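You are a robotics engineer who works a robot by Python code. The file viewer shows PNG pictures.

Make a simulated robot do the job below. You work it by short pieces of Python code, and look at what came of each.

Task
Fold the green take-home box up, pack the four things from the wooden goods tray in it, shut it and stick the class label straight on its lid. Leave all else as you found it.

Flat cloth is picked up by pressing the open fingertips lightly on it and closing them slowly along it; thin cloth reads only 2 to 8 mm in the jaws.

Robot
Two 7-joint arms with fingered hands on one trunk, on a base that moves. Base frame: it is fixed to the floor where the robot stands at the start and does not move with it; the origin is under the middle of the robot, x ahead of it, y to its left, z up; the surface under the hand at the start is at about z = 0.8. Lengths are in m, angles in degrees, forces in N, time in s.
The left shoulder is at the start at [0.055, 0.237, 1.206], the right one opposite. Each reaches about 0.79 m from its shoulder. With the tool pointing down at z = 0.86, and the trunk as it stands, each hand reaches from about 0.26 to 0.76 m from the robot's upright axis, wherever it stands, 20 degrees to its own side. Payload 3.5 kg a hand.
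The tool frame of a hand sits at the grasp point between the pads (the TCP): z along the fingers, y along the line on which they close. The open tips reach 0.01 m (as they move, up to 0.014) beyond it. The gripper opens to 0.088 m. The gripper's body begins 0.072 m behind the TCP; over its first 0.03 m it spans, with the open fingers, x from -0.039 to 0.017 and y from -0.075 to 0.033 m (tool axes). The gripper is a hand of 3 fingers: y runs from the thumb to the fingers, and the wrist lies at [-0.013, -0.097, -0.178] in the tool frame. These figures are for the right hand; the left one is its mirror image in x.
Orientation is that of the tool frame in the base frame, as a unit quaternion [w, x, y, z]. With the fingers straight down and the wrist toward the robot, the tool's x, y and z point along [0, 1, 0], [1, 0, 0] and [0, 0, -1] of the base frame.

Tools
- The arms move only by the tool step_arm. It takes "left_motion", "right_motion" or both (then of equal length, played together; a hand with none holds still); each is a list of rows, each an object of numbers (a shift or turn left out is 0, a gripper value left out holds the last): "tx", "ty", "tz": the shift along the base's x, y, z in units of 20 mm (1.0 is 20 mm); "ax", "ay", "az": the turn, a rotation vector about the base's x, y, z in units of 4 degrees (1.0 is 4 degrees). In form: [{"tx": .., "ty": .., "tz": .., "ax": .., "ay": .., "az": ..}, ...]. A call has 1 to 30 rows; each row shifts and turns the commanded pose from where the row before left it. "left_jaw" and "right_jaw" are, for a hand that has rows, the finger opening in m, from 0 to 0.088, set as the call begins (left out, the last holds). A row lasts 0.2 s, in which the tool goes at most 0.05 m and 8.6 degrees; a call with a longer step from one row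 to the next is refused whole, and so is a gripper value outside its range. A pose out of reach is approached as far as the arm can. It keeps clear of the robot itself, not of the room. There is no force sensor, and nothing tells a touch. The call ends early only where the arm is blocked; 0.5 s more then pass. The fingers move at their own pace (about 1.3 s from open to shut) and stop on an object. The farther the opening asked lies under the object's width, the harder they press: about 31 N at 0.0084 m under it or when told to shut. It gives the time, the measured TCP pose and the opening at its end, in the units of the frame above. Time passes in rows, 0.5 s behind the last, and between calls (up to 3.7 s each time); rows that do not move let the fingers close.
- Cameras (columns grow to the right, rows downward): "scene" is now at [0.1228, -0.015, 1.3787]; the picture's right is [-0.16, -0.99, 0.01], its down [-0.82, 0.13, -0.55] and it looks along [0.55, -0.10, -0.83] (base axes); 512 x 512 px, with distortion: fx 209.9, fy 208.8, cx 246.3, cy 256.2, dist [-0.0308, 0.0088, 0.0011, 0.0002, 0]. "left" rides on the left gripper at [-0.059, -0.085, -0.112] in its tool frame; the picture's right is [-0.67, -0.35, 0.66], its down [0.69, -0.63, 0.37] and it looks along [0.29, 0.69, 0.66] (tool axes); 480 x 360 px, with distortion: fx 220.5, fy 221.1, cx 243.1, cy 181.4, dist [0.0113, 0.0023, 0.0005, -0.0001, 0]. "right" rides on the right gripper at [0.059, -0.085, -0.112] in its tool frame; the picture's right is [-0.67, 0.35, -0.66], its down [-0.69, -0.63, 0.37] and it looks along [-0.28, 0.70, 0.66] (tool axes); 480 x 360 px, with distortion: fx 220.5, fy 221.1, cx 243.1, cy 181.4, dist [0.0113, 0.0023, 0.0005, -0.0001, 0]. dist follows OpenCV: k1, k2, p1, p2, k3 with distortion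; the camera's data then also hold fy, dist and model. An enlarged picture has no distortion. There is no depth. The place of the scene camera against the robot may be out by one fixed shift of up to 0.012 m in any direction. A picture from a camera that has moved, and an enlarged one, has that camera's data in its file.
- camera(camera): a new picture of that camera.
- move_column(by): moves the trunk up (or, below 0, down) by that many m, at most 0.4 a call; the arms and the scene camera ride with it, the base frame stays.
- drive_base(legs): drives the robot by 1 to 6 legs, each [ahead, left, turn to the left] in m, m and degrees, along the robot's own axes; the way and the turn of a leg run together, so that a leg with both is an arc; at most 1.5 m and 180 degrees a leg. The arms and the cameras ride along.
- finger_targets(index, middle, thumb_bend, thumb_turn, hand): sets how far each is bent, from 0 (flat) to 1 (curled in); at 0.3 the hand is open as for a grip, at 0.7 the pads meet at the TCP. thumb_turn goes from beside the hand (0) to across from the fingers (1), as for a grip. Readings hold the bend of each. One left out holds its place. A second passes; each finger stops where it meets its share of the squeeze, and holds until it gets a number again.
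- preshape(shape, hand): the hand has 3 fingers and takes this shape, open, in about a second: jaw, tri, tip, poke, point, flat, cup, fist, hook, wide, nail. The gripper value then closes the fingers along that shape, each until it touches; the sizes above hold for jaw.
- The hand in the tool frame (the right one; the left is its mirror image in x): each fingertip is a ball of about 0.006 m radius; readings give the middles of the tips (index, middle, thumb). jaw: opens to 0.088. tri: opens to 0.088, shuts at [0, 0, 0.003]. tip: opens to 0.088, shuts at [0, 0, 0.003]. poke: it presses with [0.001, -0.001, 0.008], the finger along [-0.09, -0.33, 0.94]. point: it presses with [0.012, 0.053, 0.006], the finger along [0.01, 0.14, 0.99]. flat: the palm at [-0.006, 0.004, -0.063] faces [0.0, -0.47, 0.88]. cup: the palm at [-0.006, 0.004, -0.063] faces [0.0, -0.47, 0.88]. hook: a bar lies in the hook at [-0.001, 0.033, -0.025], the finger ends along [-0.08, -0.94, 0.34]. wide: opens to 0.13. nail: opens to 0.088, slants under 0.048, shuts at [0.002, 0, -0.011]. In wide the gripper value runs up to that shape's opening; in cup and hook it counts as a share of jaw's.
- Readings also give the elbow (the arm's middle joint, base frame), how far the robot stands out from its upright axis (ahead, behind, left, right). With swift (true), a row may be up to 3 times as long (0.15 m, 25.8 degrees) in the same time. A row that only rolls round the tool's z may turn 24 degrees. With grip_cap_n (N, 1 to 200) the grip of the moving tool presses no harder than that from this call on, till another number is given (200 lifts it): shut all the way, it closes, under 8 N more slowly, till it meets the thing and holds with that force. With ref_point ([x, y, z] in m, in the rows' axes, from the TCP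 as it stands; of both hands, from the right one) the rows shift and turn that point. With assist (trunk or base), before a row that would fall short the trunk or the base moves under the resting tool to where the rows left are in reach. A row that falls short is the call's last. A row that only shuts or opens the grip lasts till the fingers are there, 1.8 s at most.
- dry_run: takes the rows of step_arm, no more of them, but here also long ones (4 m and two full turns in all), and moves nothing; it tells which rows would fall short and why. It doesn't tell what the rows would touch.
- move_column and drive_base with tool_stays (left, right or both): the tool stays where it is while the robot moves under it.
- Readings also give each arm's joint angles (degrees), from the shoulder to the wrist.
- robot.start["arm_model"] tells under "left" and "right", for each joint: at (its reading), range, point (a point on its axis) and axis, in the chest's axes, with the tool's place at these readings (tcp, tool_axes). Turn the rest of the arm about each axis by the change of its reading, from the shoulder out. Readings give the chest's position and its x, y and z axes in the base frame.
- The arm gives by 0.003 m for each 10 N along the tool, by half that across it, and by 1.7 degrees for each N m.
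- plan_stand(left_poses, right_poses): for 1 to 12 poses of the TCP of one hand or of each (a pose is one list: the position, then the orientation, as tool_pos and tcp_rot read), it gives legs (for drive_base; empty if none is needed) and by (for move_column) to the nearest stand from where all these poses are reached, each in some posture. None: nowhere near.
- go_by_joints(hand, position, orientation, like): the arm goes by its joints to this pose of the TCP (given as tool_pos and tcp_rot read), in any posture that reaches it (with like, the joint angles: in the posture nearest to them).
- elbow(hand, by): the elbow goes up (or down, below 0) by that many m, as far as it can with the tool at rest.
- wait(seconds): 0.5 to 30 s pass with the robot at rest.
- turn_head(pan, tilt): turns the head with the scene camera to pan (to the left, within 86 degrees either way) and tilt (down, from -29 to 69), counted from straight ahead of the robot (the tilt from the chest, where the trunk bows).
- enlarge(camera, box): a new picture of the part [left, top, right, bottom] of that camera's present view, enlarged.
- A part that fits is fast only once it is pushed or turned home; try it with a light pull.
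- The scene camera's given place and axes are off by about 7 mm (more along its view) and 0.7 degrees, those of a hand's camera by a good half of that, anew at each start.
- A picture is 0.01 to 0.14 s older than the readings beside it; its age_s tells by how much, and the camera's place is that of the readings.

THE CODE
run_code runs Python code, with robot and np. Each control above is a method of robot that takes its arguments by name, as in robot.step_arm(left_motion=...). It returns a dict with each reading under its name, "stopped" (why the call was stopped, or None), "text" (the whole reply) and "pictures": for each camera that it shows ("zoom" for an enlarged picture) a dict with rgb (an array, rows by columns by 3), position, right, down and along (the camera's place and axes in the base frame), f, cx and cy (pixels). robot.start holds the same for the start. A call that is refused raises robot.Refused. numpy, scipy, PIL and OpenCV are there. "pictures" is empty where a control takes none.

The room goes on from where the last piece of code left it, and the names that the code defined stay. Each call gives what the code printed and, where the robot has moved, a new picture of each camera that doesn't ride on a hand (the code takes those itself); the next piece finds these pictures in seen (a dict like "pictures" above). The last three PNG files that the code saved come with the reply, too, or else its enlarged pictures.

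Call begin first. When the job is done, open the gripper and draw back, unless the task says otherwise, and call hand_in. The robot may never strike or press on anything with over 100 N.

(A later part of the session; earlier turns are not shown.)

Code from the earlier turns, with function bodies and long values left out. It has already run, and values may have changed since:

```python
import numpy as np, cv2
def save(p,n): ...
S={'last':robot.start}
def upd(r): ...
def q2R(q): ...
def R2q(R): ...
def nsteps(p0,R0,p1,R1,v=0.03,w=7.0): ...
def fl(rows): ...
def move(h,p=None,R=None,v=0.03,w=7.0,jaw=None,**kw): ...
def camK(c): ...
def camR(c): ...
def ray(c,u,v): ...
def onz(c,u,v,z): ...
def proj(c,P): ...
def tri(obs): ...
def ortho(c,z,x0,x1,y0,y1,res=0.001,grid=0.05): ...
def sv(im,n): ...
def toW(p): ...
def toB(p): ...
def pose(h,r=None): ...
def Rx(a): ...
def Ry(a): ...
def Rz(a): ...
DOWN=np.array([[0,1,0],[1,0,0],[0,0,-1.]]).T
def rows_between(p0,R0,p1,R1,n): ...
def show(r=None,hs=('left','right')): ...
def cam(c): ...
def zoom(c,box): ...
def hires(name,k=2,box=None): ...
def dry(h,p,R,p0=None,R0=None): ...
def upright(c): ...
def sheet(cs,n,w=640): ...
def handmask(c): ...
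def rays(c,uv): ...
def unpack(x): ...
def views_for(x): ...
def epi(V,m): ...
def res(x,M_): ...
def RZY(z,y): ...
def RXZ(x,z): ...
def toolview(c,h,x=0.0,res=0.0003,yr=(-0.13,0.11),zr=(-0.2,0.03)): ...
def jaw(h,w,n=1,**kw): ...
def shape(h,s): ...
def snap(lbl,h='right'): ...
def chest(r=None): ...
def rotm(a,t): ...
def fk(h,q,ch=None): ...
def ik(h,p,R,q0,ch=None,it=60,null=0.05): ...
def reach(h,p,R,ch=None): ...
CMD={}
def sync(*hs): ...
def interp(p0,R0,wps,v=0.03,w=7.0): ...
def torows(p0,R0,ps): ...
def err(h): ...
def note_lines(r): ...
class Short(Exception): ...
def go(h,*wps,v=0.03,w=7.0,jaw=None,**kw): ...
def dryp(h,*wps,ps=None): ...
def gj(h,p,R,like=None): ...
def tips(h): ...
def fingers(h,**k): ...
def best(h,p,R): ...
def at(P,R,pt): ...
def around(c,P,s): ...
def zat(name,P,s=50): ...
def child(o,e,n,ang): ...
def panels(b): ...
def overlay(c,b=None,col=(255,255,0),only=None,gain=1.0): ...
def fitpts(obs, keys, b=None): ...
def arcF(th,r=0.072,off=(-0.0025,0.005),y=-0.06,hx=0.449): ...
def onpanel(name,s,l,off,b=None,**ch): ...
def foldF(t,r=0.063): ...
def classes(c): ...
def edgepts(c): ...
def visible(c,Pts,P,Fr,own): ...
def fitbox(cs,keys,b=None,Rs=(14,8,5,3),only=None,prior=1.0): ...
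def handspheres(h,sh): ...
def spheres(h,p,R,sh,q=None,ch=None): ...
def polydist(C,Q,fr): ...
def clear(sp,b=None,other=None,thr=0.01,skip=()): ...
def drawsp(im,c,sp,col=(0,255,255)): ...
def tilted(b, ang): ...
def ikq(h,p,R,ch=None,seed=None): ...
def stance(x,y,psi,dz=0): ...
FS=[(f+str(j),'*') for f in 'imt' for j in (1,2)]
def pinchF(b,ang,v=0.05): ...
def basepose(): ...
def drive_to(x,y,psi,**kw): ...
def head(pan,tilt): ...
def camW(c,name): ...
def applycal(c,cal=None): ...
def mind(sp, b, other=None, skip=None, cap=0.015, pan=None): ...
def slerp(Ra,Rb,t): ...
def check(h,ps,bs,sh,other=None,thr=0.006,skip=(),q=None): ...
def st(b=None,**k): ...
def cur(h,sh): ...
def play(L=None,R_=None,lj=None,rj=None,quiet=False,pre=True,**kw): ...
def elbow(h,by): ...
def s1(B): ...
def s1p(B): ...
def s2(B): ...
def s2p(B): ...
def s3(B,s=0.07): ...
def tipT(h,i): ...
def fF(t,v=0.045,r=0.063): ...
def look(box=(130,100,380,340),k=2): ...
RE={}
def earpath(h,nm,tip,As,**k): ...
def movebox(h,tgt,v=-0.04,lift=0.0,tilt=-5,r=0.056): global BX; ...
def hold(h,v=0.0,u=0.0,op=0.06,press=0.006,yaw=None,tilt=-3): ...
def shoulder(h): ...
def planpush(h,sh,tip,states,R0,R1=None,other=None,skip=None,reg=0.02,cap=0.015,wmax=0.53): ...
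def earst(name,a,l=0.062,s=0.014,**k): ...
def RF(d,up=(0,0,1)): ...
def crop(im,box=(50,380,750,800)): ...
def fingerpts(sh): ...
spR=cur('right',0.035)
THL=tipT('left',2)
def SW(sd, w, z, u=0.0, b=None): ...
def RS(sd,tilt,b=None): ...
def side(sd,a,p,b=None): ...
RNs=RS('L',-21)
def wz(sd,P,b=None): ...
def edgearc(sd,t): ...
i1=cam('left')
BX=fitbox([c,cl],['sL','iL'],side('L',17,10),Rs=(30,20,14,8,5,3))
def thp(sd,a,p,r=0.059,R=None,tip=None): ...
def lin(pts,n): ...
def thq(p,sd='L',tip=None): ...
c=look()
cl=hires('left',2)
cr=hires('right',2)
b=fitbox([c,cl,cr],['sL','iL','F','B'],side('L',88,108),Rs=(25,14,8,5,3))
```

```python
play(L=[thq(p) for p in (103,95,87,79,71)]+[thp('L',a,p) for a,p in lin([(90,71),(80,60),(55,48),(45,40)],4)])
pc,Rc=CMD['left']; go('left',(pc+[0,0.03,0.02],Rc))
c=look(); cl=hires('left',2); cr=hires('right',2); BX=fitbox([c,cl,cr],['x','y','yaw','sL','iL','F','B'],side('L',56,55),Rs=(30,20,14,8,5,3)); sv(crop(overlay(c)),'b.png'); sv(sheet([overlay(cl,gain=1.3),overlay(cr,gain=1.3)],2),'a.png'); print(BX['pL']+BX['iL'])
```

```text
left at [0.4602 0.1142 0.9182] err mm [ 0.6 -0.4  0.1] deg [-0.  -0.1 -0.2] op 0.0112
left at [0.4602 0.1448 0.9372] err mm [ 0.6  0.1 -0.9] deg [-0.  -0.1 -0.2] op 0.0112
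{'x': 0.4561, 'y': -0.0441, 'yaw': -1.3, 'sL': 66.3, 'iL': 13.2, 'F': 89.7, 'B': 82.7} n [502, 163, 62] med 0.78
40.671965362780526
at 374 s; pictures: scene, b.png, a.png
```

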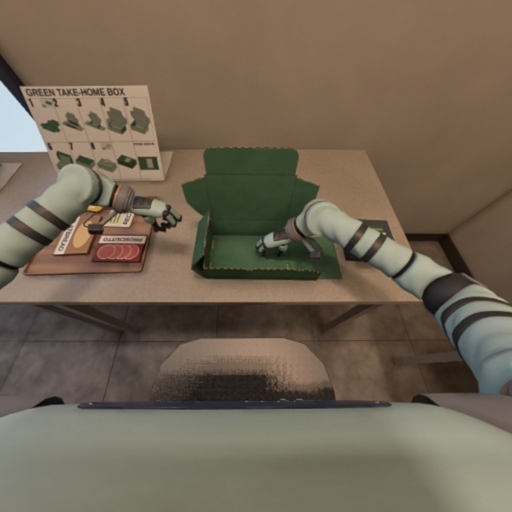

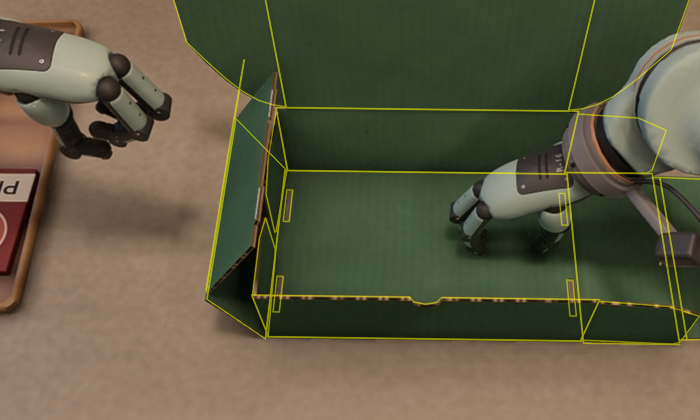

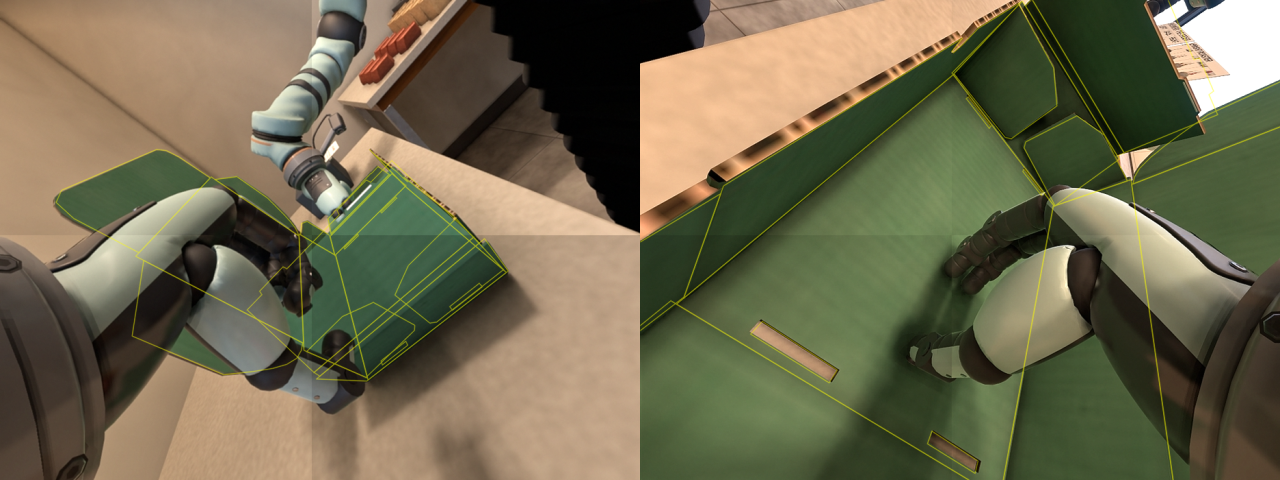

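```python
BX.update(sL=66,pL=32,iL=32,F=90)
pc,Rc=CMD['left']; go('left',(pc+[0,0.04,0.0],Rc),quiet=True)
shape('left','jaw'); jaw('left',0.088); print(S['last']['left_fingertips'])
def rollpose(sd,a,p,T=None,tilt=None,r=0.052):
    Fp=wz(sd,onpanel('i'+sd,r,0,-0.0072,side(sd,a,p)))[:2]
    if T is None: op=0.088; t=np.radians(tilt); T=Fp-0.1*np.array([np.cos(t),np.sin(t)])
    else:
        d=Fp-np.array(T); op=np.linalg.norm(d)-0.0125; tilt=np.degrees(np.arctan2(d[1],d[0]))
    R=RS(sd,-tilt); m=(Fp+np.array(T))/2
    return SW(sd,m[0],m[1])-R@[0,0,0.003],R,float(op)
SCH=[(60,55,None,30),(66,65,None,30),(80,72,None,30),(90,80,None,30),(90,92,None,29),(90,100,(-0.014,0.043),None),(90,112,(-0.008,0.043),None),(90,126,(-0.0072,0.039),None),(90,140,(-0.0072,0.033),None),(90,154,(-0.0072,0.028),None),(90,167,(-0.0072,0.025),None),(90,180,(-0.0072,0.023),None)]
q=S['last']['left_joint angles']
for a,p,T,tl in SCH:
    P,R,op=rollpose('L',a,p,T,tl); q,e,mg=ik('left',P,R,q,null=0); print(a,p,P.round(3),round(op,4),round(mg),clear(spheres('left',P,R,round(op,3),q),side('L',a,p),spR,0.005))
```

```text
[[-0.0052, 0.048, 0.0027], [0.0091, 0.0497, 0.004], [0.0004, -0.05, 0.0011]]
60 55 [0.46  0.146 0.9  ] 0.088 21 {('m2', 'iL'): 0.2, ('i2', 'iL'): 1.6}
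66 65 [0.46  0.125 0.897] 0.088 25 {('m2', 'iL'): 0.2, ('i2', 'iL'): 1.5}
80 72 [0.459 0.092 0.889] 0.088 29 {('m2', 'iL'): 0.2, ('i2', 'iL'): 1.2}
90 80 [0.459 0.07  0.874] 0.088 33 {('m2', 'iL'): 0.2, ('i2', 'iL'): 0.8}
90 92 [0.459 0.068 0.864] 0.088 34 {('m2', 'iL'): 0.2, ('i2', 'iL'): 0.5}
90 100 [0.458 0.059 0.864] 0.0662 39 {('m2', 'iL'): -0.2, ('i2', 'iL'): -0.1}
90 112 [0.458 0.056 0.858] 0.0553 45 {('t2', 'eFL'): 2.5, ('t2', 'sL'): 0.6, ('m2', 'iL'): -0.4, ('i2', 'iL'): -0.4}
90 126 [0.458 0.057 0.85 ] 0.0481 51 {('t2', 'eFL'): 1.9, ('t2', 'eBL'): 4.6, ('t2', 'sL'): -0.1, ('m2', 'iL'): -0.3, ('i2', 'iL'): -0.3}
90 140 [0.459 0.061 0.842] 0.0401 52 {('t2', 'eFL'): 2.3, ('t2', 'eBL'): 4.4, ('t2', 'sL'): 0.3, ('m2', 'iL'): -0.2, ('i2', 'iL'): -0.2}
90 154 [0.459 0.065 0.835] 0.0302 52 {('t2', 'eFL'): 2.7, ('t2', 'eBL'): 4.3, ('t2', 'sL'): 0.8, ('m2', 'iL'): -0.1, ('i2', 'iL'): 0.0}
90 167 [0.459 0.07  0.83 ] 0.0196 52 {('t2', 'eFL'): 3.0, ('t2', 'eBL'): 4.3, ('t2', 'sL'): 1.2, ('m2', 'iL'): 0.2, ('i2', 'iL'): 0.3}
90 180 [0.459 0.076 0.827] 0.0081 52 {('t2', 'eFL'): 2.8, ('t2', 'eBL'): 4.0, ('t1', 'sL'): 5.0, ('t2', 'sL'): 0.9, ('i1', 'iL'): 4.5, ('m2', 'iL'): -0.1, ('i2', 'iL'): -0.0}
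at 376 s; pictures: scene
```

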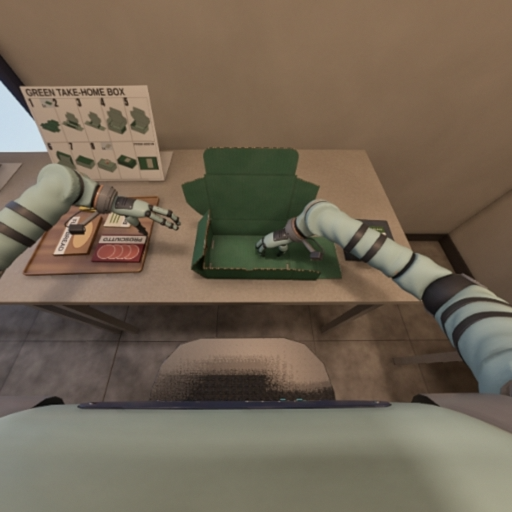

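```python
def hand_state(h,sd): 
    T=tips(h); return 'idx',wz(sd,T[0])[:2].round(4),'mid',wz(sd,T[1])[:2].round(4),'th',wz(sd,T[2])[:2].round(4),'op',S['last'][h+'_opening'],(err(h)[0]*1000).round(1)
P,R,op=rollpose('L',*SCH[0]); go('left',(P+[0,0.025,0.005],R))
if np.linalg.norm(err('left')[0])>0.002: sync('left')
go('left',*[rollpose('L',*s_)[:2] for s_ in SCH[:5]],v=0.008); print(hand_state('left','L'))
for s_ in SCH[5:8]:
    P,R,op=rollpose('L',*s_); go('left',(P,R),v=0.004,w=2.5,jaw=op,quiet=True); print(s_,hand_state('left','L'))
c=look(); cl=hires('left',2); cr=hires('right',2); b=fitbox([c,cl,cr],['x','y','yaw','sL','iL','F','B'],side('L',89,126),Rs=(14,8,5,3)); sv(crop(overlay(c,b)),'b.png'); sv(sheet([overlay(cl,b,gain=1.3),overlay(cr,b,gain=1.3)],2),'a.png')
```

```text
left at [0.4601 0.1706 0.9049] err mm [-0.3 -0.3 -0.1] deg [ 0.1 -0.1  0. ] op 0.0822
left at [0.4603 0.0672 0.8655] err mm [ 1.6 -0.4  1.4] deg [-0.2 -0.1 -0.1] op 0.0822
('idx', array([0.055 , 0.0851]), 'mid', array([0.0571, 0.0848]), 'th', array([-0.0313,  0.0386]), 'op', 0.0822, array([ 1.6, -0.4,  1.4]))
(90, 100, (-0.014, 0.043), None) ('idx', array([0.0582, 0.0749]), 'mid', array([0.0585, 0.0758]), 'th', array([-0.014 ,  0.0434]), 'op', 0.0655, array([ 2. , -0.8,  0. ]))
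(90, 112, (-0.008, 0.043), None) ('idx', array([0.0548, 0.0655]), 'mid', array([0.0558, 0.0659]), 'th', array([-0.0057,  0.0462]), 'op', 0.0519, array([ 0. , -0.2,  0.4]))
(90, 126, (-0.0072, 0.039), None) ('idx', array([0.0501, 0.0529]), 'mid', array([0.0516, 0.0531]), 'th', array([-0.0063,  0.0392]), 'op', 0.0467, array([-0.3,  1.2, -0.2]))
{'x': 0.4562, 'y': -0.0439, 'yaw': -1.2, 'sL': 90.4, 'iL': 71.2, 'F': 89.6, 'B': 83.7} n [389, 102, 62] med 0.73
at 385 s; pictures: scene, b.png, a.png
```

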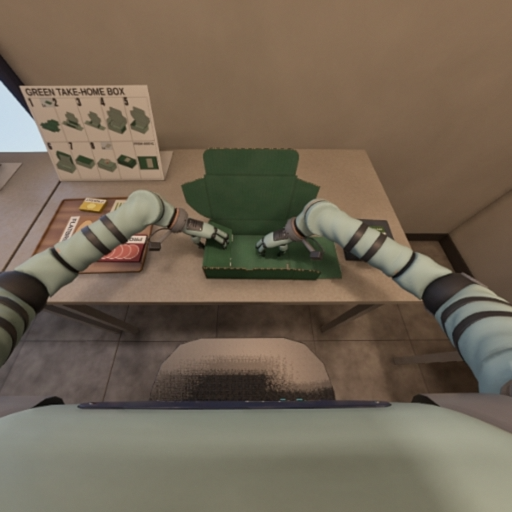

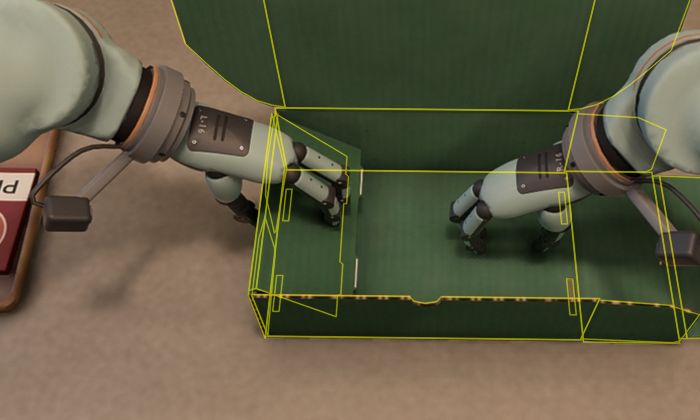

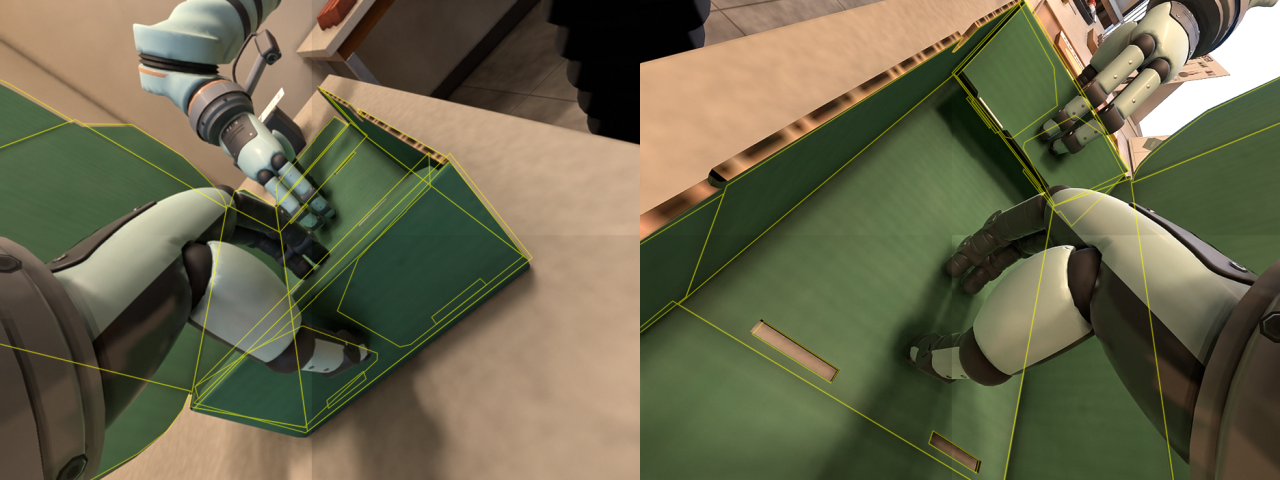

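```python
for s_ in SCH[8:]:
    P,R,op=rollpose('L',*s_); go('left',(P,R),v=0.003,w=2.5,jaw=op,quiet=True); print(s_,hand_state('left','L'))
cr=zat('right',SW('L',0.01,0.02),50); c=zat('scene',SW('L',0.01,0.03),40)
sv(np.hstack([cv2.resize(np.clip(cr['rgb']*1.7,0,255).astype(np.uint8),(680,512)),np.clip(c['rgb']*1.7,0,255).astype(np.uint8)[:512]]),'a.png')
```

```text
(90, 140, (-0.0072, 0.033), None) ('idx', array([0.0444, 0.041 ]), 'mid', array([0.0444, 0.0416]), 'th', array([-0.0059,  0.035 ]), 'op', 0.04, array([0.9, 0.7, 0. ]))
(90, 154, (-0.0072, 0.028), None) ('idx', array([0.029 , 0.0331]), 'mid', array([0.0292, 0.0345]), 'th', array([-0.0068,  0.0318]), 'op', 0.0284, array([0.5, 3.2, 1.1]))
(90, 167, (-0.0072, 0.025), None) ('idx', array([0.0244, 0.0289]), 'mid', array([0.0239, 0.0292]), 'th', array([-0.0059,  0.0295]), 'op', 0.0226, array([0.1, 0.7, 2.2]))
(90, 180, (-0.0072, 0.023), None) ('idx', array([0.0246, 0.0297]), 'mid', array([0.0253, 0.031 ]), 'th', array([-0.0045,  0.031 ]), 'op', 0.019, array([ 2.2, -5. ,  7.3]))
at 391 s; pictures: scene, a.png
```

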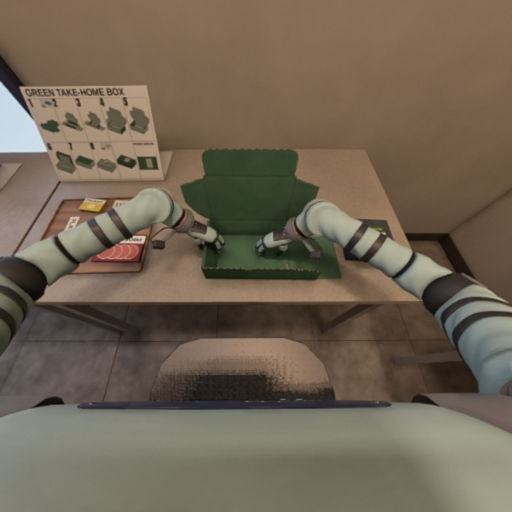

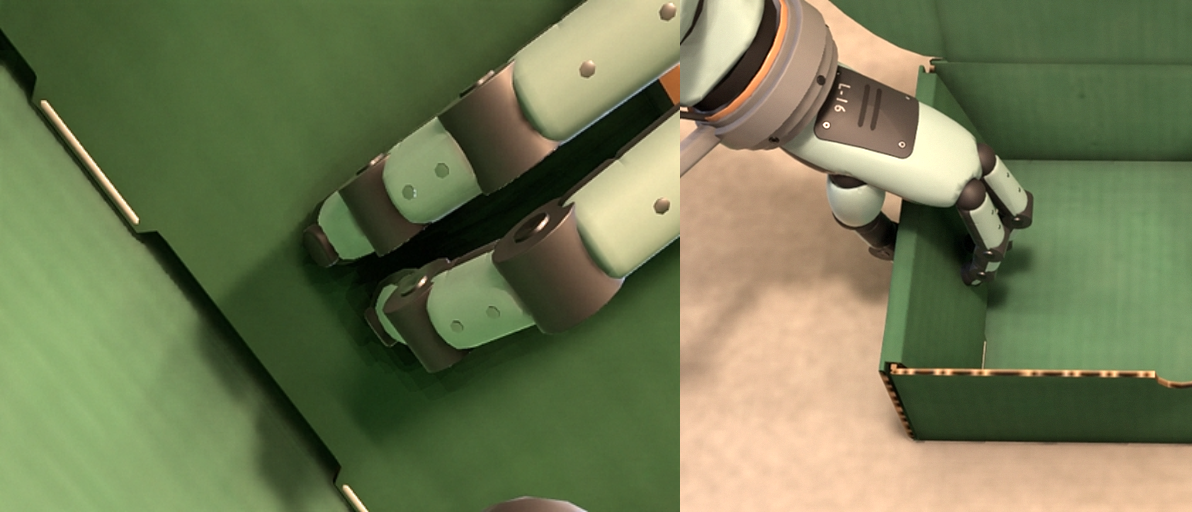

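```python
P,R,op=rollpose('L',*SCH[-1])
go('left',(P+[0,-0.003,0.009],R),v=0.002,jaw=0.0,quiet=True); print(hand_state('left','L'))
go('left',(P+[0,0.0,0.010],R),v=0.001,quiet=True); print(hand_state('left','L'))
def tabs(sd='L',h='right'):
    cr=zat(h,SW(sd,0.01,0.015),75); c=zat('scene',SW(sd,0.01,0.03),40)
    sv(np.hstack([cv2.resize(np.clip(cr['rgb']*1.7,0,255).astype(np.uint8),(680,512)),cv2.resize(np.clip(c['rgb']*1.7,0,255).astype(np.uint8),(512,512))]),'a.png')
tabs()
```

```text
('idx', array([0.0125, 0.0325]), 'mid', array([0.0142, 0.033 ]), 'th', array([-0.003 ,  0.0338]), 'op', 0.0151, array([ 1.2,  2.2, -1. ]))
('idx', array([0.012, 0.032]), 'mid', array([0.0131, 0.0325]), 'th', array([-0.0027,  0.0325]), 'op', 0.0089, array([ 3.4, -1.1, -1.7]))
at 394 s; pictures: scene, a.png
```

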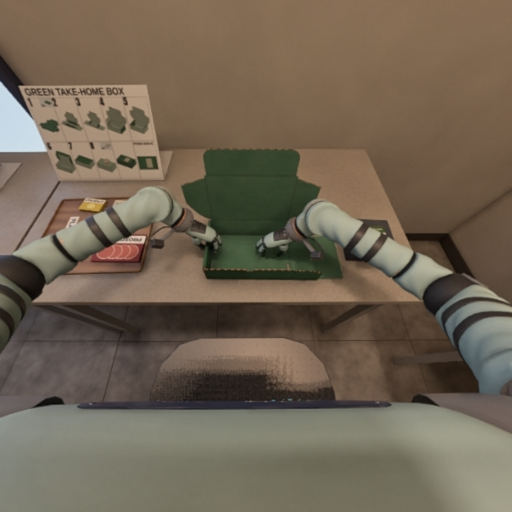

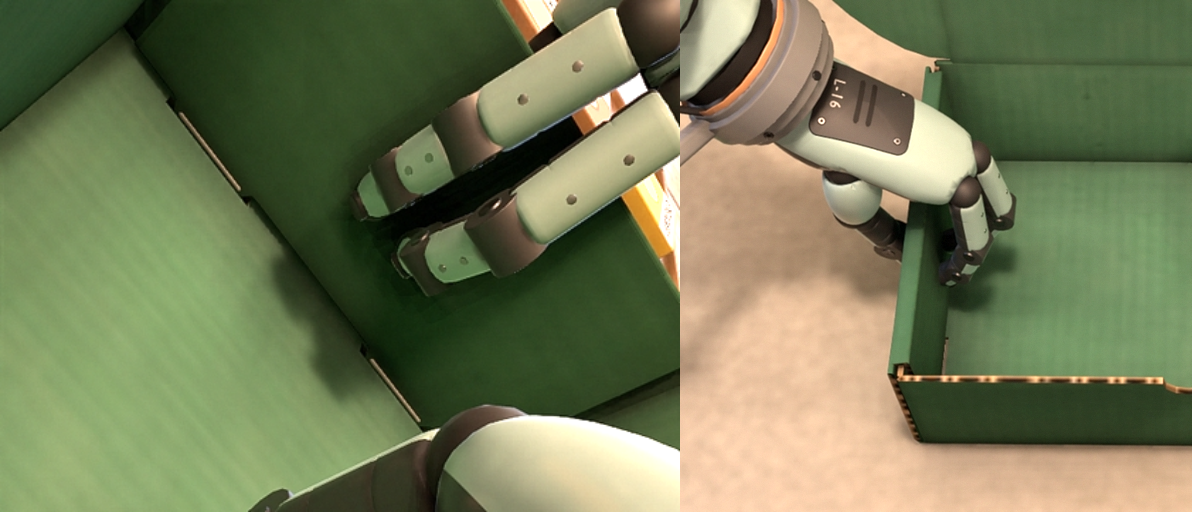

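```python
go('left',(P+[0,0.0,0.005],R),v=0.001,quiet=True); print(hand_state('left','L'))
go('left',(P+[0,0.0,0.008],R),quiet=True)
jaw('left',0.03); print(hand_state('left','L')); jaw('left',0.05)
go('left',(P+[0,0.0,0.075],R),v=0.015)
tabs()
c=look(); cl=hires('left',2); cr=hires('right',2); BX=fitbox([c,cl,cr],['x','y','yaw','sL','F','B','lid'],side('L',90,180),Rs=(8,5,3)); sv(crop(overlay(c)),'b.png')
```

```text
('idx', array([0.0131, 0.0301]), 'mid', array([0.0131, 0.0312]), 'th', array([-0.0023,  0.0312]), 'op', 0.0098, array([ 2.1, -1.1,  1.5]))
('idx', array([0.0243, 0.0297]), 'mid', array([0.0241, 0.0302]), 'th', array([-0.0178,  0.0312]), 'op', 0.0297, array([ 0.8,  0.1, -0. ]))
left at [0.4608 0.0761 0.9028] err mm [1.9 0.2 0.6] deg [-0.3 -0.2  0.2] op 0.0488
{'x': 0.4561, 'y': -0.0445, 'yaw': -1.0, 'sL': 85.8, 'F': 89.3, 'B': 85.1, 'lid': 2.5} n [367, 201, 117] med 0.62
at 400 s; pictures: scene, a.png, b.png
```

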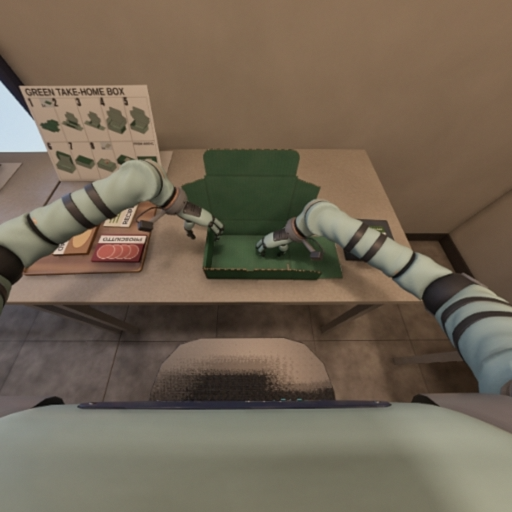

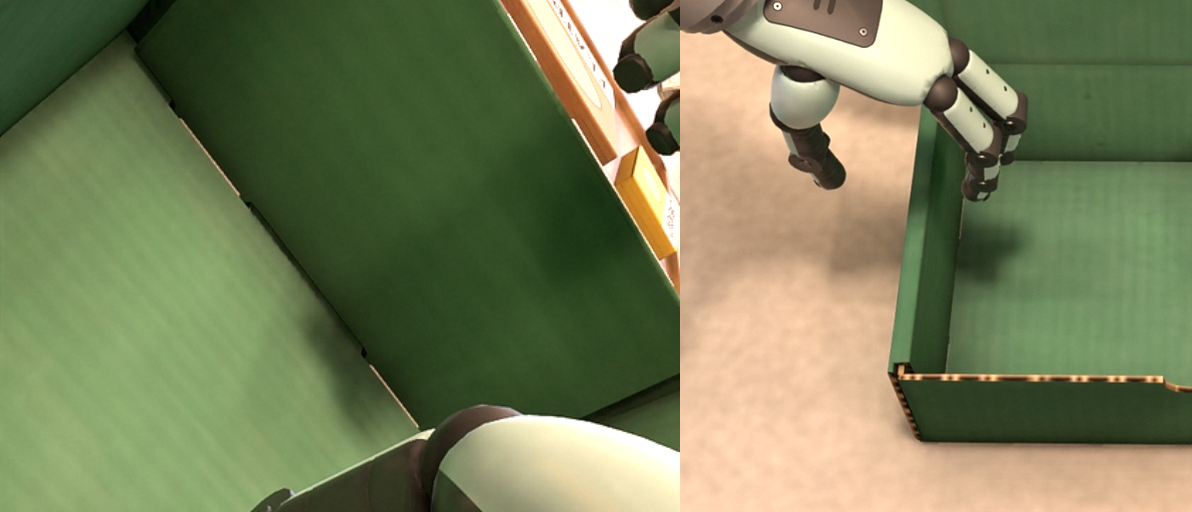

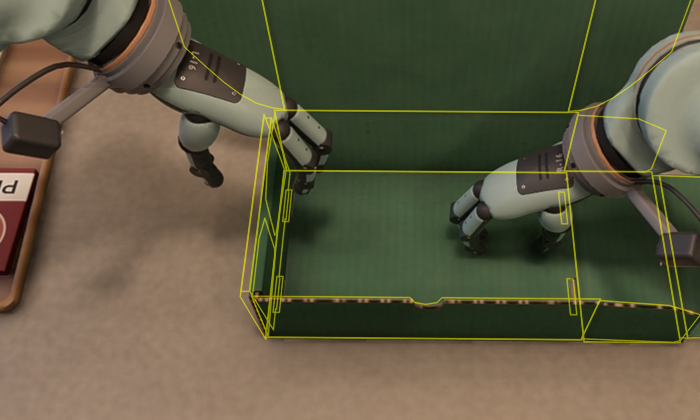

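```python
BX.update(sL=90,pL=90,iL=90,eFL=90,eBL=90)
pc,Rc=CMD['right']; go('right',(pc+[0,0,0.11],Rc),([0.43,-0.24,0.98],Rz(70)@DOWN),quiet=True)
R=RS('L',0); P=SW('L',0.003,0.052)
go('left',(P+[0,0,0.045],R),jaw=0.04,quiet=True); go('left',(P,R),v=0.015,quiet=True); jaw('left',0.0,grip_cap_n=18); print(hand_state('left','L'))
b1=st(x=0.458,y=0.085,yaw=0); R1=RS('L',0,b1); P1=SW('L',0.003,0.052,b=b1)
go('left',(P1+[0,0,0.001],R1),v=0.012); jaw('left',0.04,grip_cap_n=200); go('left',(P1+[0,0,0.07],R1),([0.42,0.22,0.98],Rz(-70)@DOWN),quiet=True)
BX=b1
drive_to(0.02,0.06,0); show()
c=look(); BX=fitbox([c],['x','y','yaw','F','B','lid','eFR','eBR'],Rs=(20,14,8,5,3)); sv(overlay(c),'b.png')
```

```text
('idx', array([0.0089, 0.048 ]), 'mid', array([0.0109, 0.0494]), 'th', array([-0.0061,  0.0489]), 'op', 0.0008, array([ 1.6, -1.9,  0.2]))
left at [0.4594 0.2058 0.8558] err mm [1.4 0.6 1.3] deg [-0.1  0.1 -0.1] op 0.0001
base [ 0.0194  0.0598 -0.1   ] None []
left [0.4204 0.3055 0.9798] z [ 0.002 -0.006 -1.   ] y [ 0.339 -0.941  0.006] open 0.0408 jaw elb [0.174 0.579 1.175] j [36.6, 82.1, -34.9, 119.7, 119.7, -64.4, -14.3]
right [ 0.4298 -0.1552  0.9808] z [-0.    -0.002 -1.   ] y [ 0.341  0.94  -0.002] open 0.0333 jaw elb [ 0.197 -0.446  1.123] j [37.0, 70.4, -29.5, 118.9, 113.7, -75.8, -3.0]
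t 413.8 stopped None chest [0.0197 0.0606 1.1989]
{'x': 0.4511, 'y': 0.0878, 'yaw': -3.6, 'F': 88.9, 'B': 85.2, 'lid': 1.8, 'eFR': 21.5, 'eBR': 2.8} n [439] med 0.31
at 414 s; pictures: scene, b.png
```

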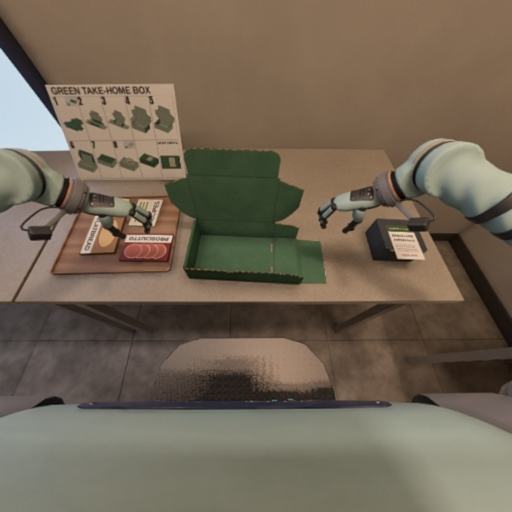

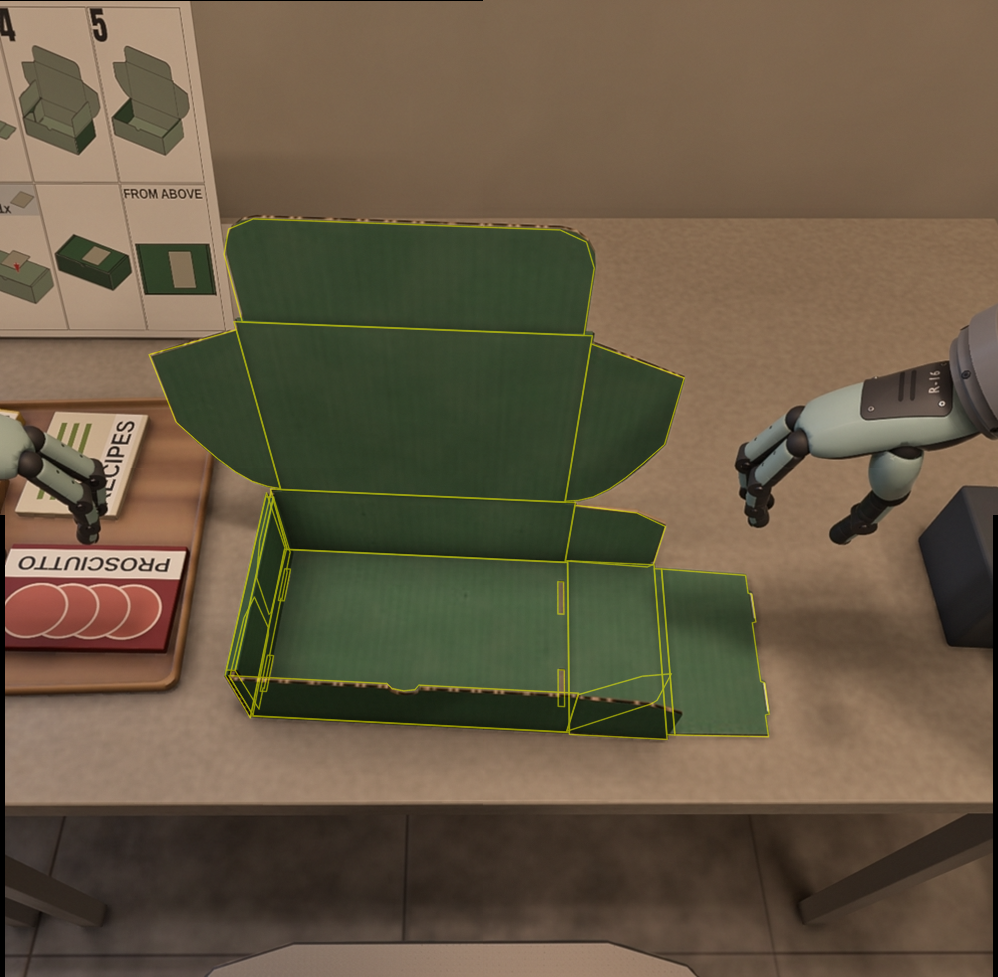

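```python
BX.update(eFR=0,eBR=0)
spL=hold('left',v=0.02,u=0.0,op=0.06,press=0.0065); print(tips('left'), clear(spL,BX,skip=FS))
shape('right','point'); jaw('right',0.088); upd(robot.wait(seconds=0.5)); TIR=tipT('right',0); print(S['last']['right_fingertips'])
Mw=np.diag([1,-1,1.]); Mx=np.diag([-1,1,1.])
def mir(R,yl=-1.2): return Rz(BX['yaw'])@Mw@Rz(-yl)@R@Mx
RE['eFR']=tuple(mir(R) for R in RE['eFL']); RE['eBR']=tuple(mir(R) for R in RE['eBL'])
KF=dict(F=89.5); KB=dict(B=85,s=0.016,l=0.064); As=[-8,15,40,70,100,131]
check('right',earpath('right','eFR',TIR,As,**KF),[earst('eFR',a,**KF)[1] for a in As],'point',spL,0.005,skip=[('i2','*')])
BX2=st(eFR=87)
check('right',earpath('right','eBR',TIR,As,**KB),[earst('eBR',a,eFR=87,**KB)[1] for a in As],'point',spL,0.005,skip=[('i2','*')])
c=look(); BX=fitbox([c],['x','y','yaw','F','B','lid'],Rs=(8,5,3)); sv(crop(overlay(c),(150,380,850,800)),'b.png')
```

```text
left at [0.4527 0.1066 0.8122] err mm [ 0.4 -1.1  6.2] deg [-0.2  0.3  0.1] op 0.0573
[[0.4473 0.0716 0.8091]
 [0.4613 0.0717 0.8097]
 [0.4527 0.1433 0.8097]] {}
[[0.0113, 0.0531, -0.0001], [-0.0078, -0.0056, -0.0475], [0.0147, 0.0258, -0.0223]]
   [ 0.306 -0.122  0.8  ] ik 0.0 12 [-21.  41. -27. 132.  20. -40.  25.] {}
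   [ 0.338 -0.132  0.8  ] ik 0.0 18 [ -7.  55. -33. 126.  33. -32.  21.] {}
   [ 0.373 -0.13   0.801] ik 0.0 26 [ 15.  66. -50. 118.  49. -20.   8.] {}
   [ 0.409 -0.111  0.802] ik 0.0 36 [  62.   67. -103.  108.   57.    6.    2.] {}
   [ 0.431 -0.081  0.803] ik 0.0 34 [  75.   58. -113.   97.   10.   19.   42.] {}
   [ 0.434 -0.046  0.803] ik 0.0 42 [  72.   51. -105.   89.  -26.   32.   64.] {}
   [ 0.495 -0.136  0.809] ik 0.0 50 [ 27.  33. -16.  70. 114. -80.   3.] {('i1', 'eBR'): -2.5, ('wrist', 'disp'): 3.3, ('arm', 'disp'): 2.3}
   [ 0.476 -0.142  0.807] ik 0.0 53 [ 23.  30.  -9.  75. 110. -88.  -4.] {('i1', 'eBR'): 2.1, ('arm', 'disp'): 4.8}
   [ 0.459 -0.135  0.807] ik 0.0 53 [ 21.  30.  -9.  81. 108. -90. -12.] {}
   [ 0.45  -0.113  0.808] ik 0.0 53 [ 20.  30. -13.  87. 106. -88. -22.] {}
   [ 0.458 -0.083  0.81 ] ik 0.0 52 [ 23.  29. -18.  89. 102. -85. -33.] {}
   [ 0.482 -0.051  0.812] ik 0.0 50 [ 28.  27. -22.  85.  99. -83. -44.] {}
{'x': 0.4509, 'y': 0.089, 'yaw': -3.5, 'F': 88.9, 'B': 87.2, 'lid': -0.9} n [406] med 0.48
at 422 s; pictures: scene, b.png
```

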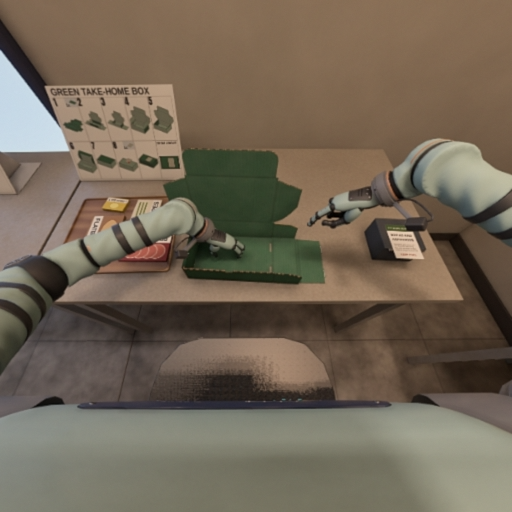

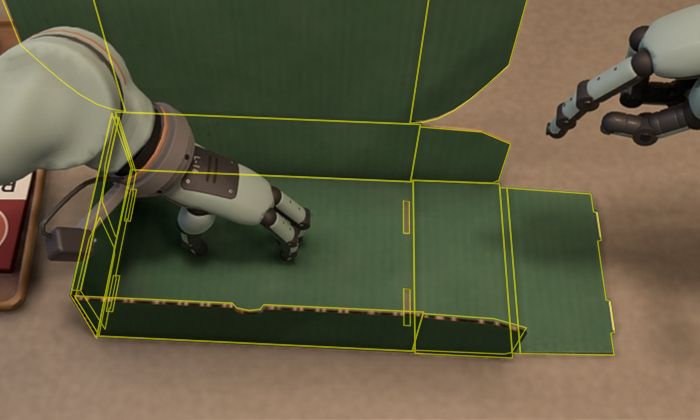

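```python
RE['eFR']=(Rz(10)@RE['eFR'][0],RE['eFR'][1])
w=earpath('right','eFR',TIR,[-9],**KF)[0]
q=ikq('right',w[0]+[0,0,0.10],w[1],None,[0,60,-20,120,80,-45,-10])[0]; print(q.round(0))
gj('right',w[0]+[-0.005,-0.01,0.11],w[1],q)
go('right',w,v=0.02)
play(R_=earpath('right','eFR',TIR,np.arange(-3,41,6),**KF))
c=look(); b=fitbox([c],['x','y','yaw','F'],st(eFR=39)); i1=crop(overlay(c,b),(250,380,850,800))
if abs(b['yaw']-BX['yaw'])<1 and abs(b['F']-BX['F'])<5:
    play(R_=earpath('right','eFR',TIR,list(np.arange(45,127,6))+[131,131]+list(np.arange(123,55,-8)),**KF))
    pc,Rc=CMD['right']; go('right',(pc+[0.0,-0.05,0.09],Rc))
    c=look(); BX=fitbox([c],['x','y','yaw','F','eFR'],st(eFR=85),Rs=(8,5,3))
sv(np.hstack([i1,crop(overlay(c),(250,380,850,800))]),'b.png')
```

```text
[-16.  51. -15. 144.  49. -55.  21.]
Traceback (most recent call last):
  File "code85", line 5, in <module>
    gj('right',w[0]+[-0.005,-0.01,0.11],w[1],q)
    ~~^^^^^^^^^^^^^^^^^^^^^^^^^^^^^^^^^^^^^^^^^
  File "code22", line 79, in gj
    r=upd(robot.go_by_joints(**a)); CMD[h]=(np.array(p,float),R); print(h,'gj err',err(h)[0]*1000,err(h)[1],note_lines(r),r[h+'_joint angles']); return r
          ~~~~~~~~~~~~~~~~~~^^^^^
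Refused: it found no way there; nothing moved
at 422 s; pictures: scene
```

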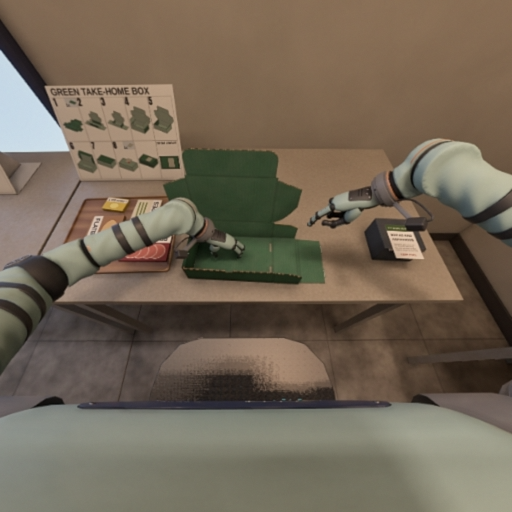

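```python
ap=interp(*CMD['right'],[([0.38,-0.20,0.90],None),(w[0]+[0,-0.04,0.04],w[1]),w],v=0.025)
q=S['last']['right_joint angles']
for p,R in ap:
    q,e,mg=ik('right',p,R,q,null=0); cl_=clear(spheres('right',p,R,'point',q),BX,thr=0.008)
    if cl_: print(p.round(3),cl_)
print(dryp('right',ps=ap+earpath('right','eFR',TIR,As,**KF)))
play(R_=ap)
play(R_=earpath('right','eFR',TIR,np.arange(-3,41,6),**KF))
c=look(); b=fitbox([c],['x','y','yaw','F'],st(eFR=39)); i1=crop(overlay(c,b),(250,380,850,800))
if abs(b['yaw']-BX['yaw'])<1 and abs(b['F']-BX['F'])<5:
    play(R_=earpath('right','eFR',TIR,list(np.arange(45,127,6))+[131,131]+list(np.arange(123,55,-8)),**KF))
    pc,Rc=CMD['right']; go('right',(pc+[0.0,-0.05,0.09],Rc))
    c=look(); BX=fitbox([c],['x','y','yaw','F','eFR'],st(eFR=85),Rs=(8,5,3))
sv(np.hstack([i1,crop(overlay(c),(250,380,850,800))]),'b.png'); show(hs=['right'])
```

```text
[ 0.312 -0.127  0.8  ] {('i2', 'table'): 7.3}
every row is in reach
right at [ 0.3126 -0.1282  0.7993] err mm [ 0.7 -1.6 -0.3] deg [ 0.3 -0.  -0. ] op 0.0803
right at [ 0.3787 -0.1308  0.8002] err mm [ 0.9  0.2 -0.9] deg [ 0.3 -0.2 -0.1] op 0.0001
{'x': 0.4509, 'y': 0.0891, 'yaw': -3.4, 'F': 89.1} n [383] med 0.38
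right at [ 0.4007 -0.1204  0.8016] err mm [-1.2 -0.9 -0.2] deg [-0.1  0.   0.1] op 0.0001
right at [ 0.4015 -0.1695  0.8918] err mm [-0.5 -0.   0. ] deg [ 0.  -0.   0.2] op 0.0001
{'x': 0.4509, 'y': 0.089, 'yaw': -3.4, 'F': 89.0, 'eFR': 83.3} n [410] med 0.39
right [ 0.4015 -0.1695  0.8918] z [ 0.122  0.241 -0.963] y [0.377 0.886 0.27 ] open 0.0001 point elb [ 0.121 -0.463  1.095] j [13.9, 71.5, -29.1, 117.2, 111.7, -43.7, -37.0]
t 435.7 stopped None chest [0.0174 0.0575 1.1997]
at 436 s; pictures: scene, b.png
```

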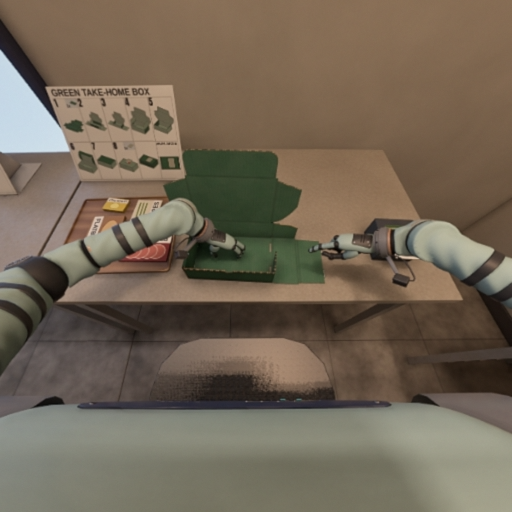

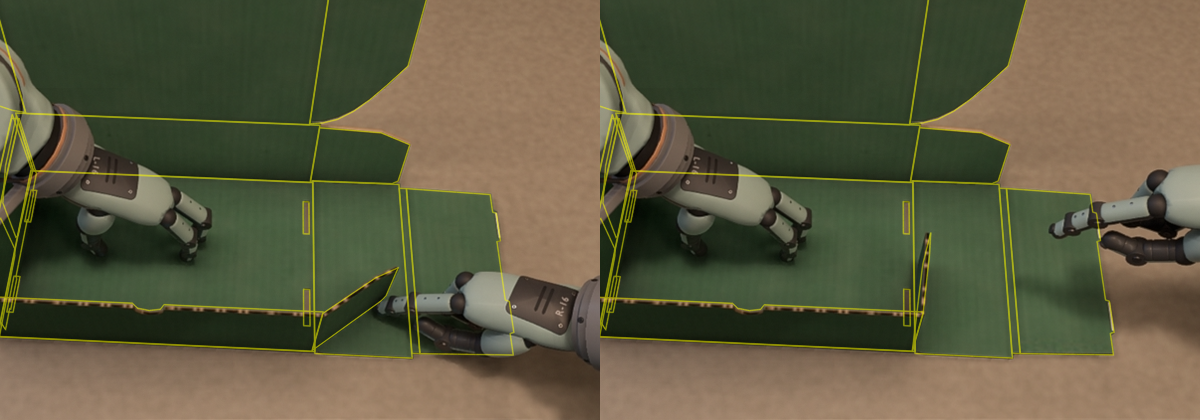

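```python
RE['eBR']=(Rz(6)@Rx(-9)@RE['eBR'][0],RE['eBR'][1]); KB['B']=86
w=earpath('right','eBR',TIR,[-9],**KB)[0]
ap=interp(*CMD['right'],[(w[0]+[0,-0.05,0.075],w[1]),(w[0]+[0.004,-0.03,0.02],w[1]),w],v=0.025)
full=ap+earpath('right','eBR',TIR,As,**KB); bs=[BX]*len(ap)+[earst('eBR',a,**KB)[1] for a in As]
q=S['last']['right_joint angles']
for (p,R),bb in zip(full,bs):
    q,e,mg=ik('right',p,R,q,null=0); cl_=clear(spheres('right',p,R,'point',q),bb,spL,thr=0.015,skip=[('i2','*'),('t2','table'),('t2','sR')]); cl_={k_:v for k_,v in cl_.items() if v<4 or k_[1]=='disp'}
    if cl_: print(p.round(3),cl_)
print(dryp('right',ps=full))
```

```text
[ 0.499 -0.14   0.815] {('i1', 'eBR'): -1.4}
[ 0.479 -0.144  0.813] {('i1', 'eBR'): 2.3}
every row is in reach
at 436 s; pictures: scene
```

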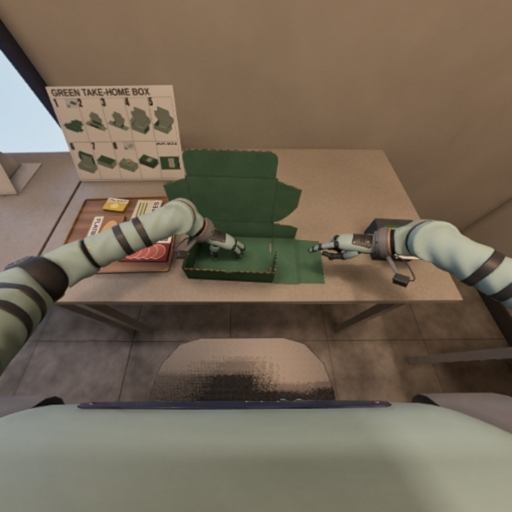

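```python
play(R_=ap); print(clear(cur('right','point'),None,thr=0.05).get(('arm','disp')))
play(R_=earpath('right','eBR',TIR,np.arange(-3,41,6),**KB))
c=look(); b=fitbox([c],['x','y','yaw','B'],st(eBR=39)); i1=crop(overlay(c,b),(250,380,850,800))
if abs(b['yaw']-BX['yaw'])<1 and abs(b['B']-BX['B'])<5:
    play(R_=earpath('right','eBR',TIR,list(np.arange(45,125,6))+[128,128]+list(np.arange(120,55,-8)),**KB))
    pc,Rc=CMD['right']; go('right',(pc+[-0.01,-0.06,0.08],Rc))
    c=look(); cr=hires('right',2); BX=fitbox([c,cr],['x','y','yaw','F','B','lid','eFR','eBR'],st(eBR=85),Rs=(8,5,3))
sv(np.hstack([i1,crop(overlay(c),(250,380,850,800))]),'b.png'); show(hs=['right'])
```

```text
right at [ 0.5007 -0.1401  0.8143] err mm [ 0.8 -0.8 -0.5] deg [ 0.1 -0.2  0.2] op 0.0001
35.1
right at [ 0.4622 -0.137   0.8104] err mm [-0.2 -0.  -0.8] deg [ 0.3 -0.1 -0.4] op 0.0805
{'x': 0.4509, 'y': 0.089, 'yaw': -3.4, 'B': 87.2} n [395] med 0.67
right at [ 0.4546 -0.1266  0.8112] err mm [-0.1 -0.9  0.5] deg [0.1 0.1 0. ] op 0.0805
right at [ 0.4442 -0.1865  0.8906] err mm [-0.4 -0.8 -0.1] deg [ 0.1 -0.1  0.1] op 0.0805
{'x': 0.4509, 'y': 0.0893, 'yaw': -3.6, 'F': 88.9, 'B': 86.3, 'lid': 0.3, 'eFR': 83.0, 'eBR': 84.0} n [435, 244] med 0.74
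right [ 0.4442 -0.1865  0.8906] z [-0.221  0.266 -0.938] y [0.505 0.854 0.123] open 0.0805 point elb [ 0.186 -0.439  1.093] j [31.8, 66.6, -38.2, 97.1, 130.1, -65.5, -23.1]
t 447.5 stopped None chest [0.0167 0.0571 1.2004]
at 447 s; pictures: scene, b.png
```

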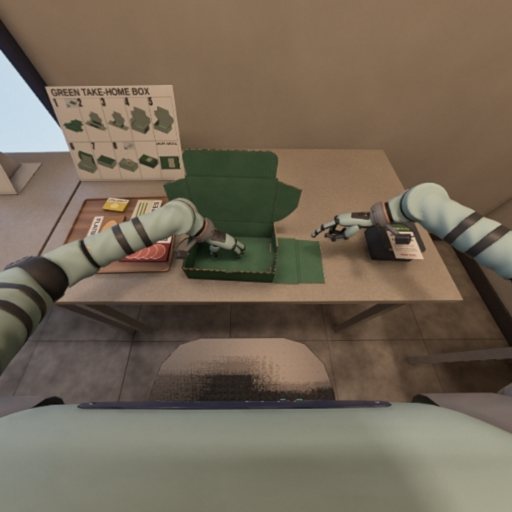

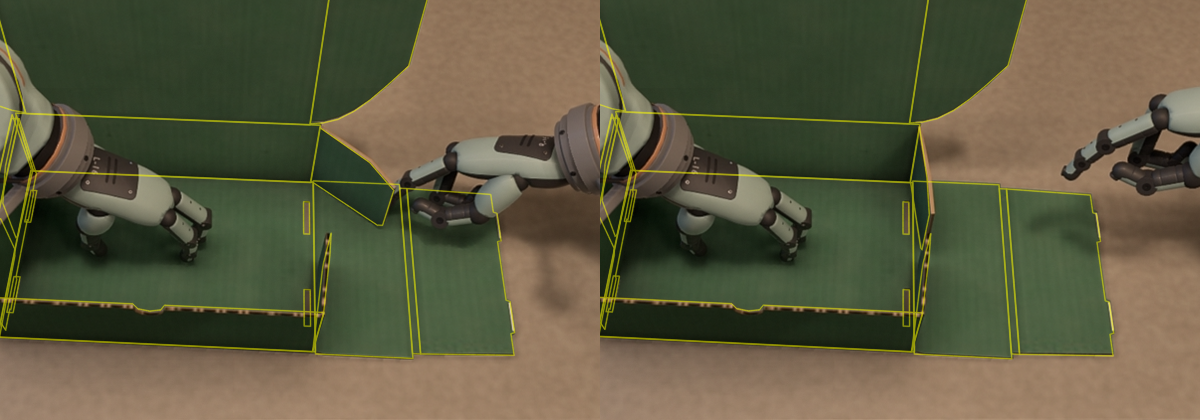

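```python
pc,Rc=CMD['left']; go('left',(pc+[0,0,0.02],Rc),jaw=0.035,quiet=True)
p=onpanel('base',0.0,0.060,0); p[2]=0.8125
go('left',(p+[0,0,0.012],Rc),quiet=True); go('left',(p-[0,0,0.0068],Rc),v=0.005); spL=cur('left',0.035); print(tips('left'),clear(spL,BX,skip=FS))
shape('right','nail'); jaw('right',0.046); fingers('right',index=0.9); print(S['last']['right_fingertips']); THR=tipT('right',2)
c=look(); BX=fitbox([c],['x','y','yaw'],Rs=(5,3)); sv(crop(overlay(c),(150,380,850,800)),'b.png')
RNs=RS('R',-21)
ps=[at(SW('R',-0.163,0.06),RNs,THR),at(SW('R',-0.163,0.005),RNs,THR)]+[at(edgearc('R',a),RNs,THR) for a in (20,50)]+[thp('R',a,p,tip=THR) for a,p in ((70,35),(90,45))]+[thq(110,'R',THR)]
bs=[BX,BX,side('R',20,5),side('R',40,30)]+[side('R',a,p) for a,p in ((70,35),(90,45),(90,110))]
check('right',ps,bs,'thn',spL,0.02,skip=[('t2','*'),('t1','*'),('t0','*'),('i2','*'),('i1','*'),('m2','*'),('m1','*')]); print(dryp('right',ps=ps))
```

```text
left at [0.455  0.1474 0.8121] err mm [ 0.4 -1.8  6.4] deg [ 0.2  0.1 -0. ] op 0.035
[[0.4498 0.1244 0.8087]
 [0.4643 0.1239 0.8094]
 [0.4558 0.1722 0.8105]] {}
[[0.0047, -0.0093, -0.0288], [-0.008, -0.0025, -0.0401], [-0.0002, -0.0297, -0.0117]]
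{'x': 0.451, 'y': 0.089, 'yaw': -3.5} n [437] med 0.71
   [ 0.436 -0.165  0.861] ik 0.0 36 [ 19.  44. -14.  91. 128. -90. -49.] {}
   [ 0.436 -0.165  0.806] ik 0.0 42 [ 17.  34.  -9.  83. 122. -97. -54.] {('flange', 'disp'): 8.9, ('arm', 'disp'): -1.7, ('wrist', 'disp'): -0.7}
   [ 0.437 -0.143  0.857] ik 0.0 41 [ 19.  37. -10.  92. 123. -95. -44.] {}
   [ 0.44  -0.097  0.918] ik 0.0 42 [ 24.  40. -14. 102. 121. -90. -32.] {}
   [ 0.444 -0.019  0.936] ik 0.0 39 [ 31.  35. -23. 105. 111. -83. -24.] {}
   [0.448 0.037 0.928] ik 0.0 42 [ 35.  30. -30. 102. 103. -78. -22.] {}
   [0.449 0.057 0.853] ik 0.0 50 [ 48.  27. -50.  93.  89. -81.  -6.] {('m0', 'other'): 17.6}
every row is in reach
at 454 s; pictures: scene, b.png
```

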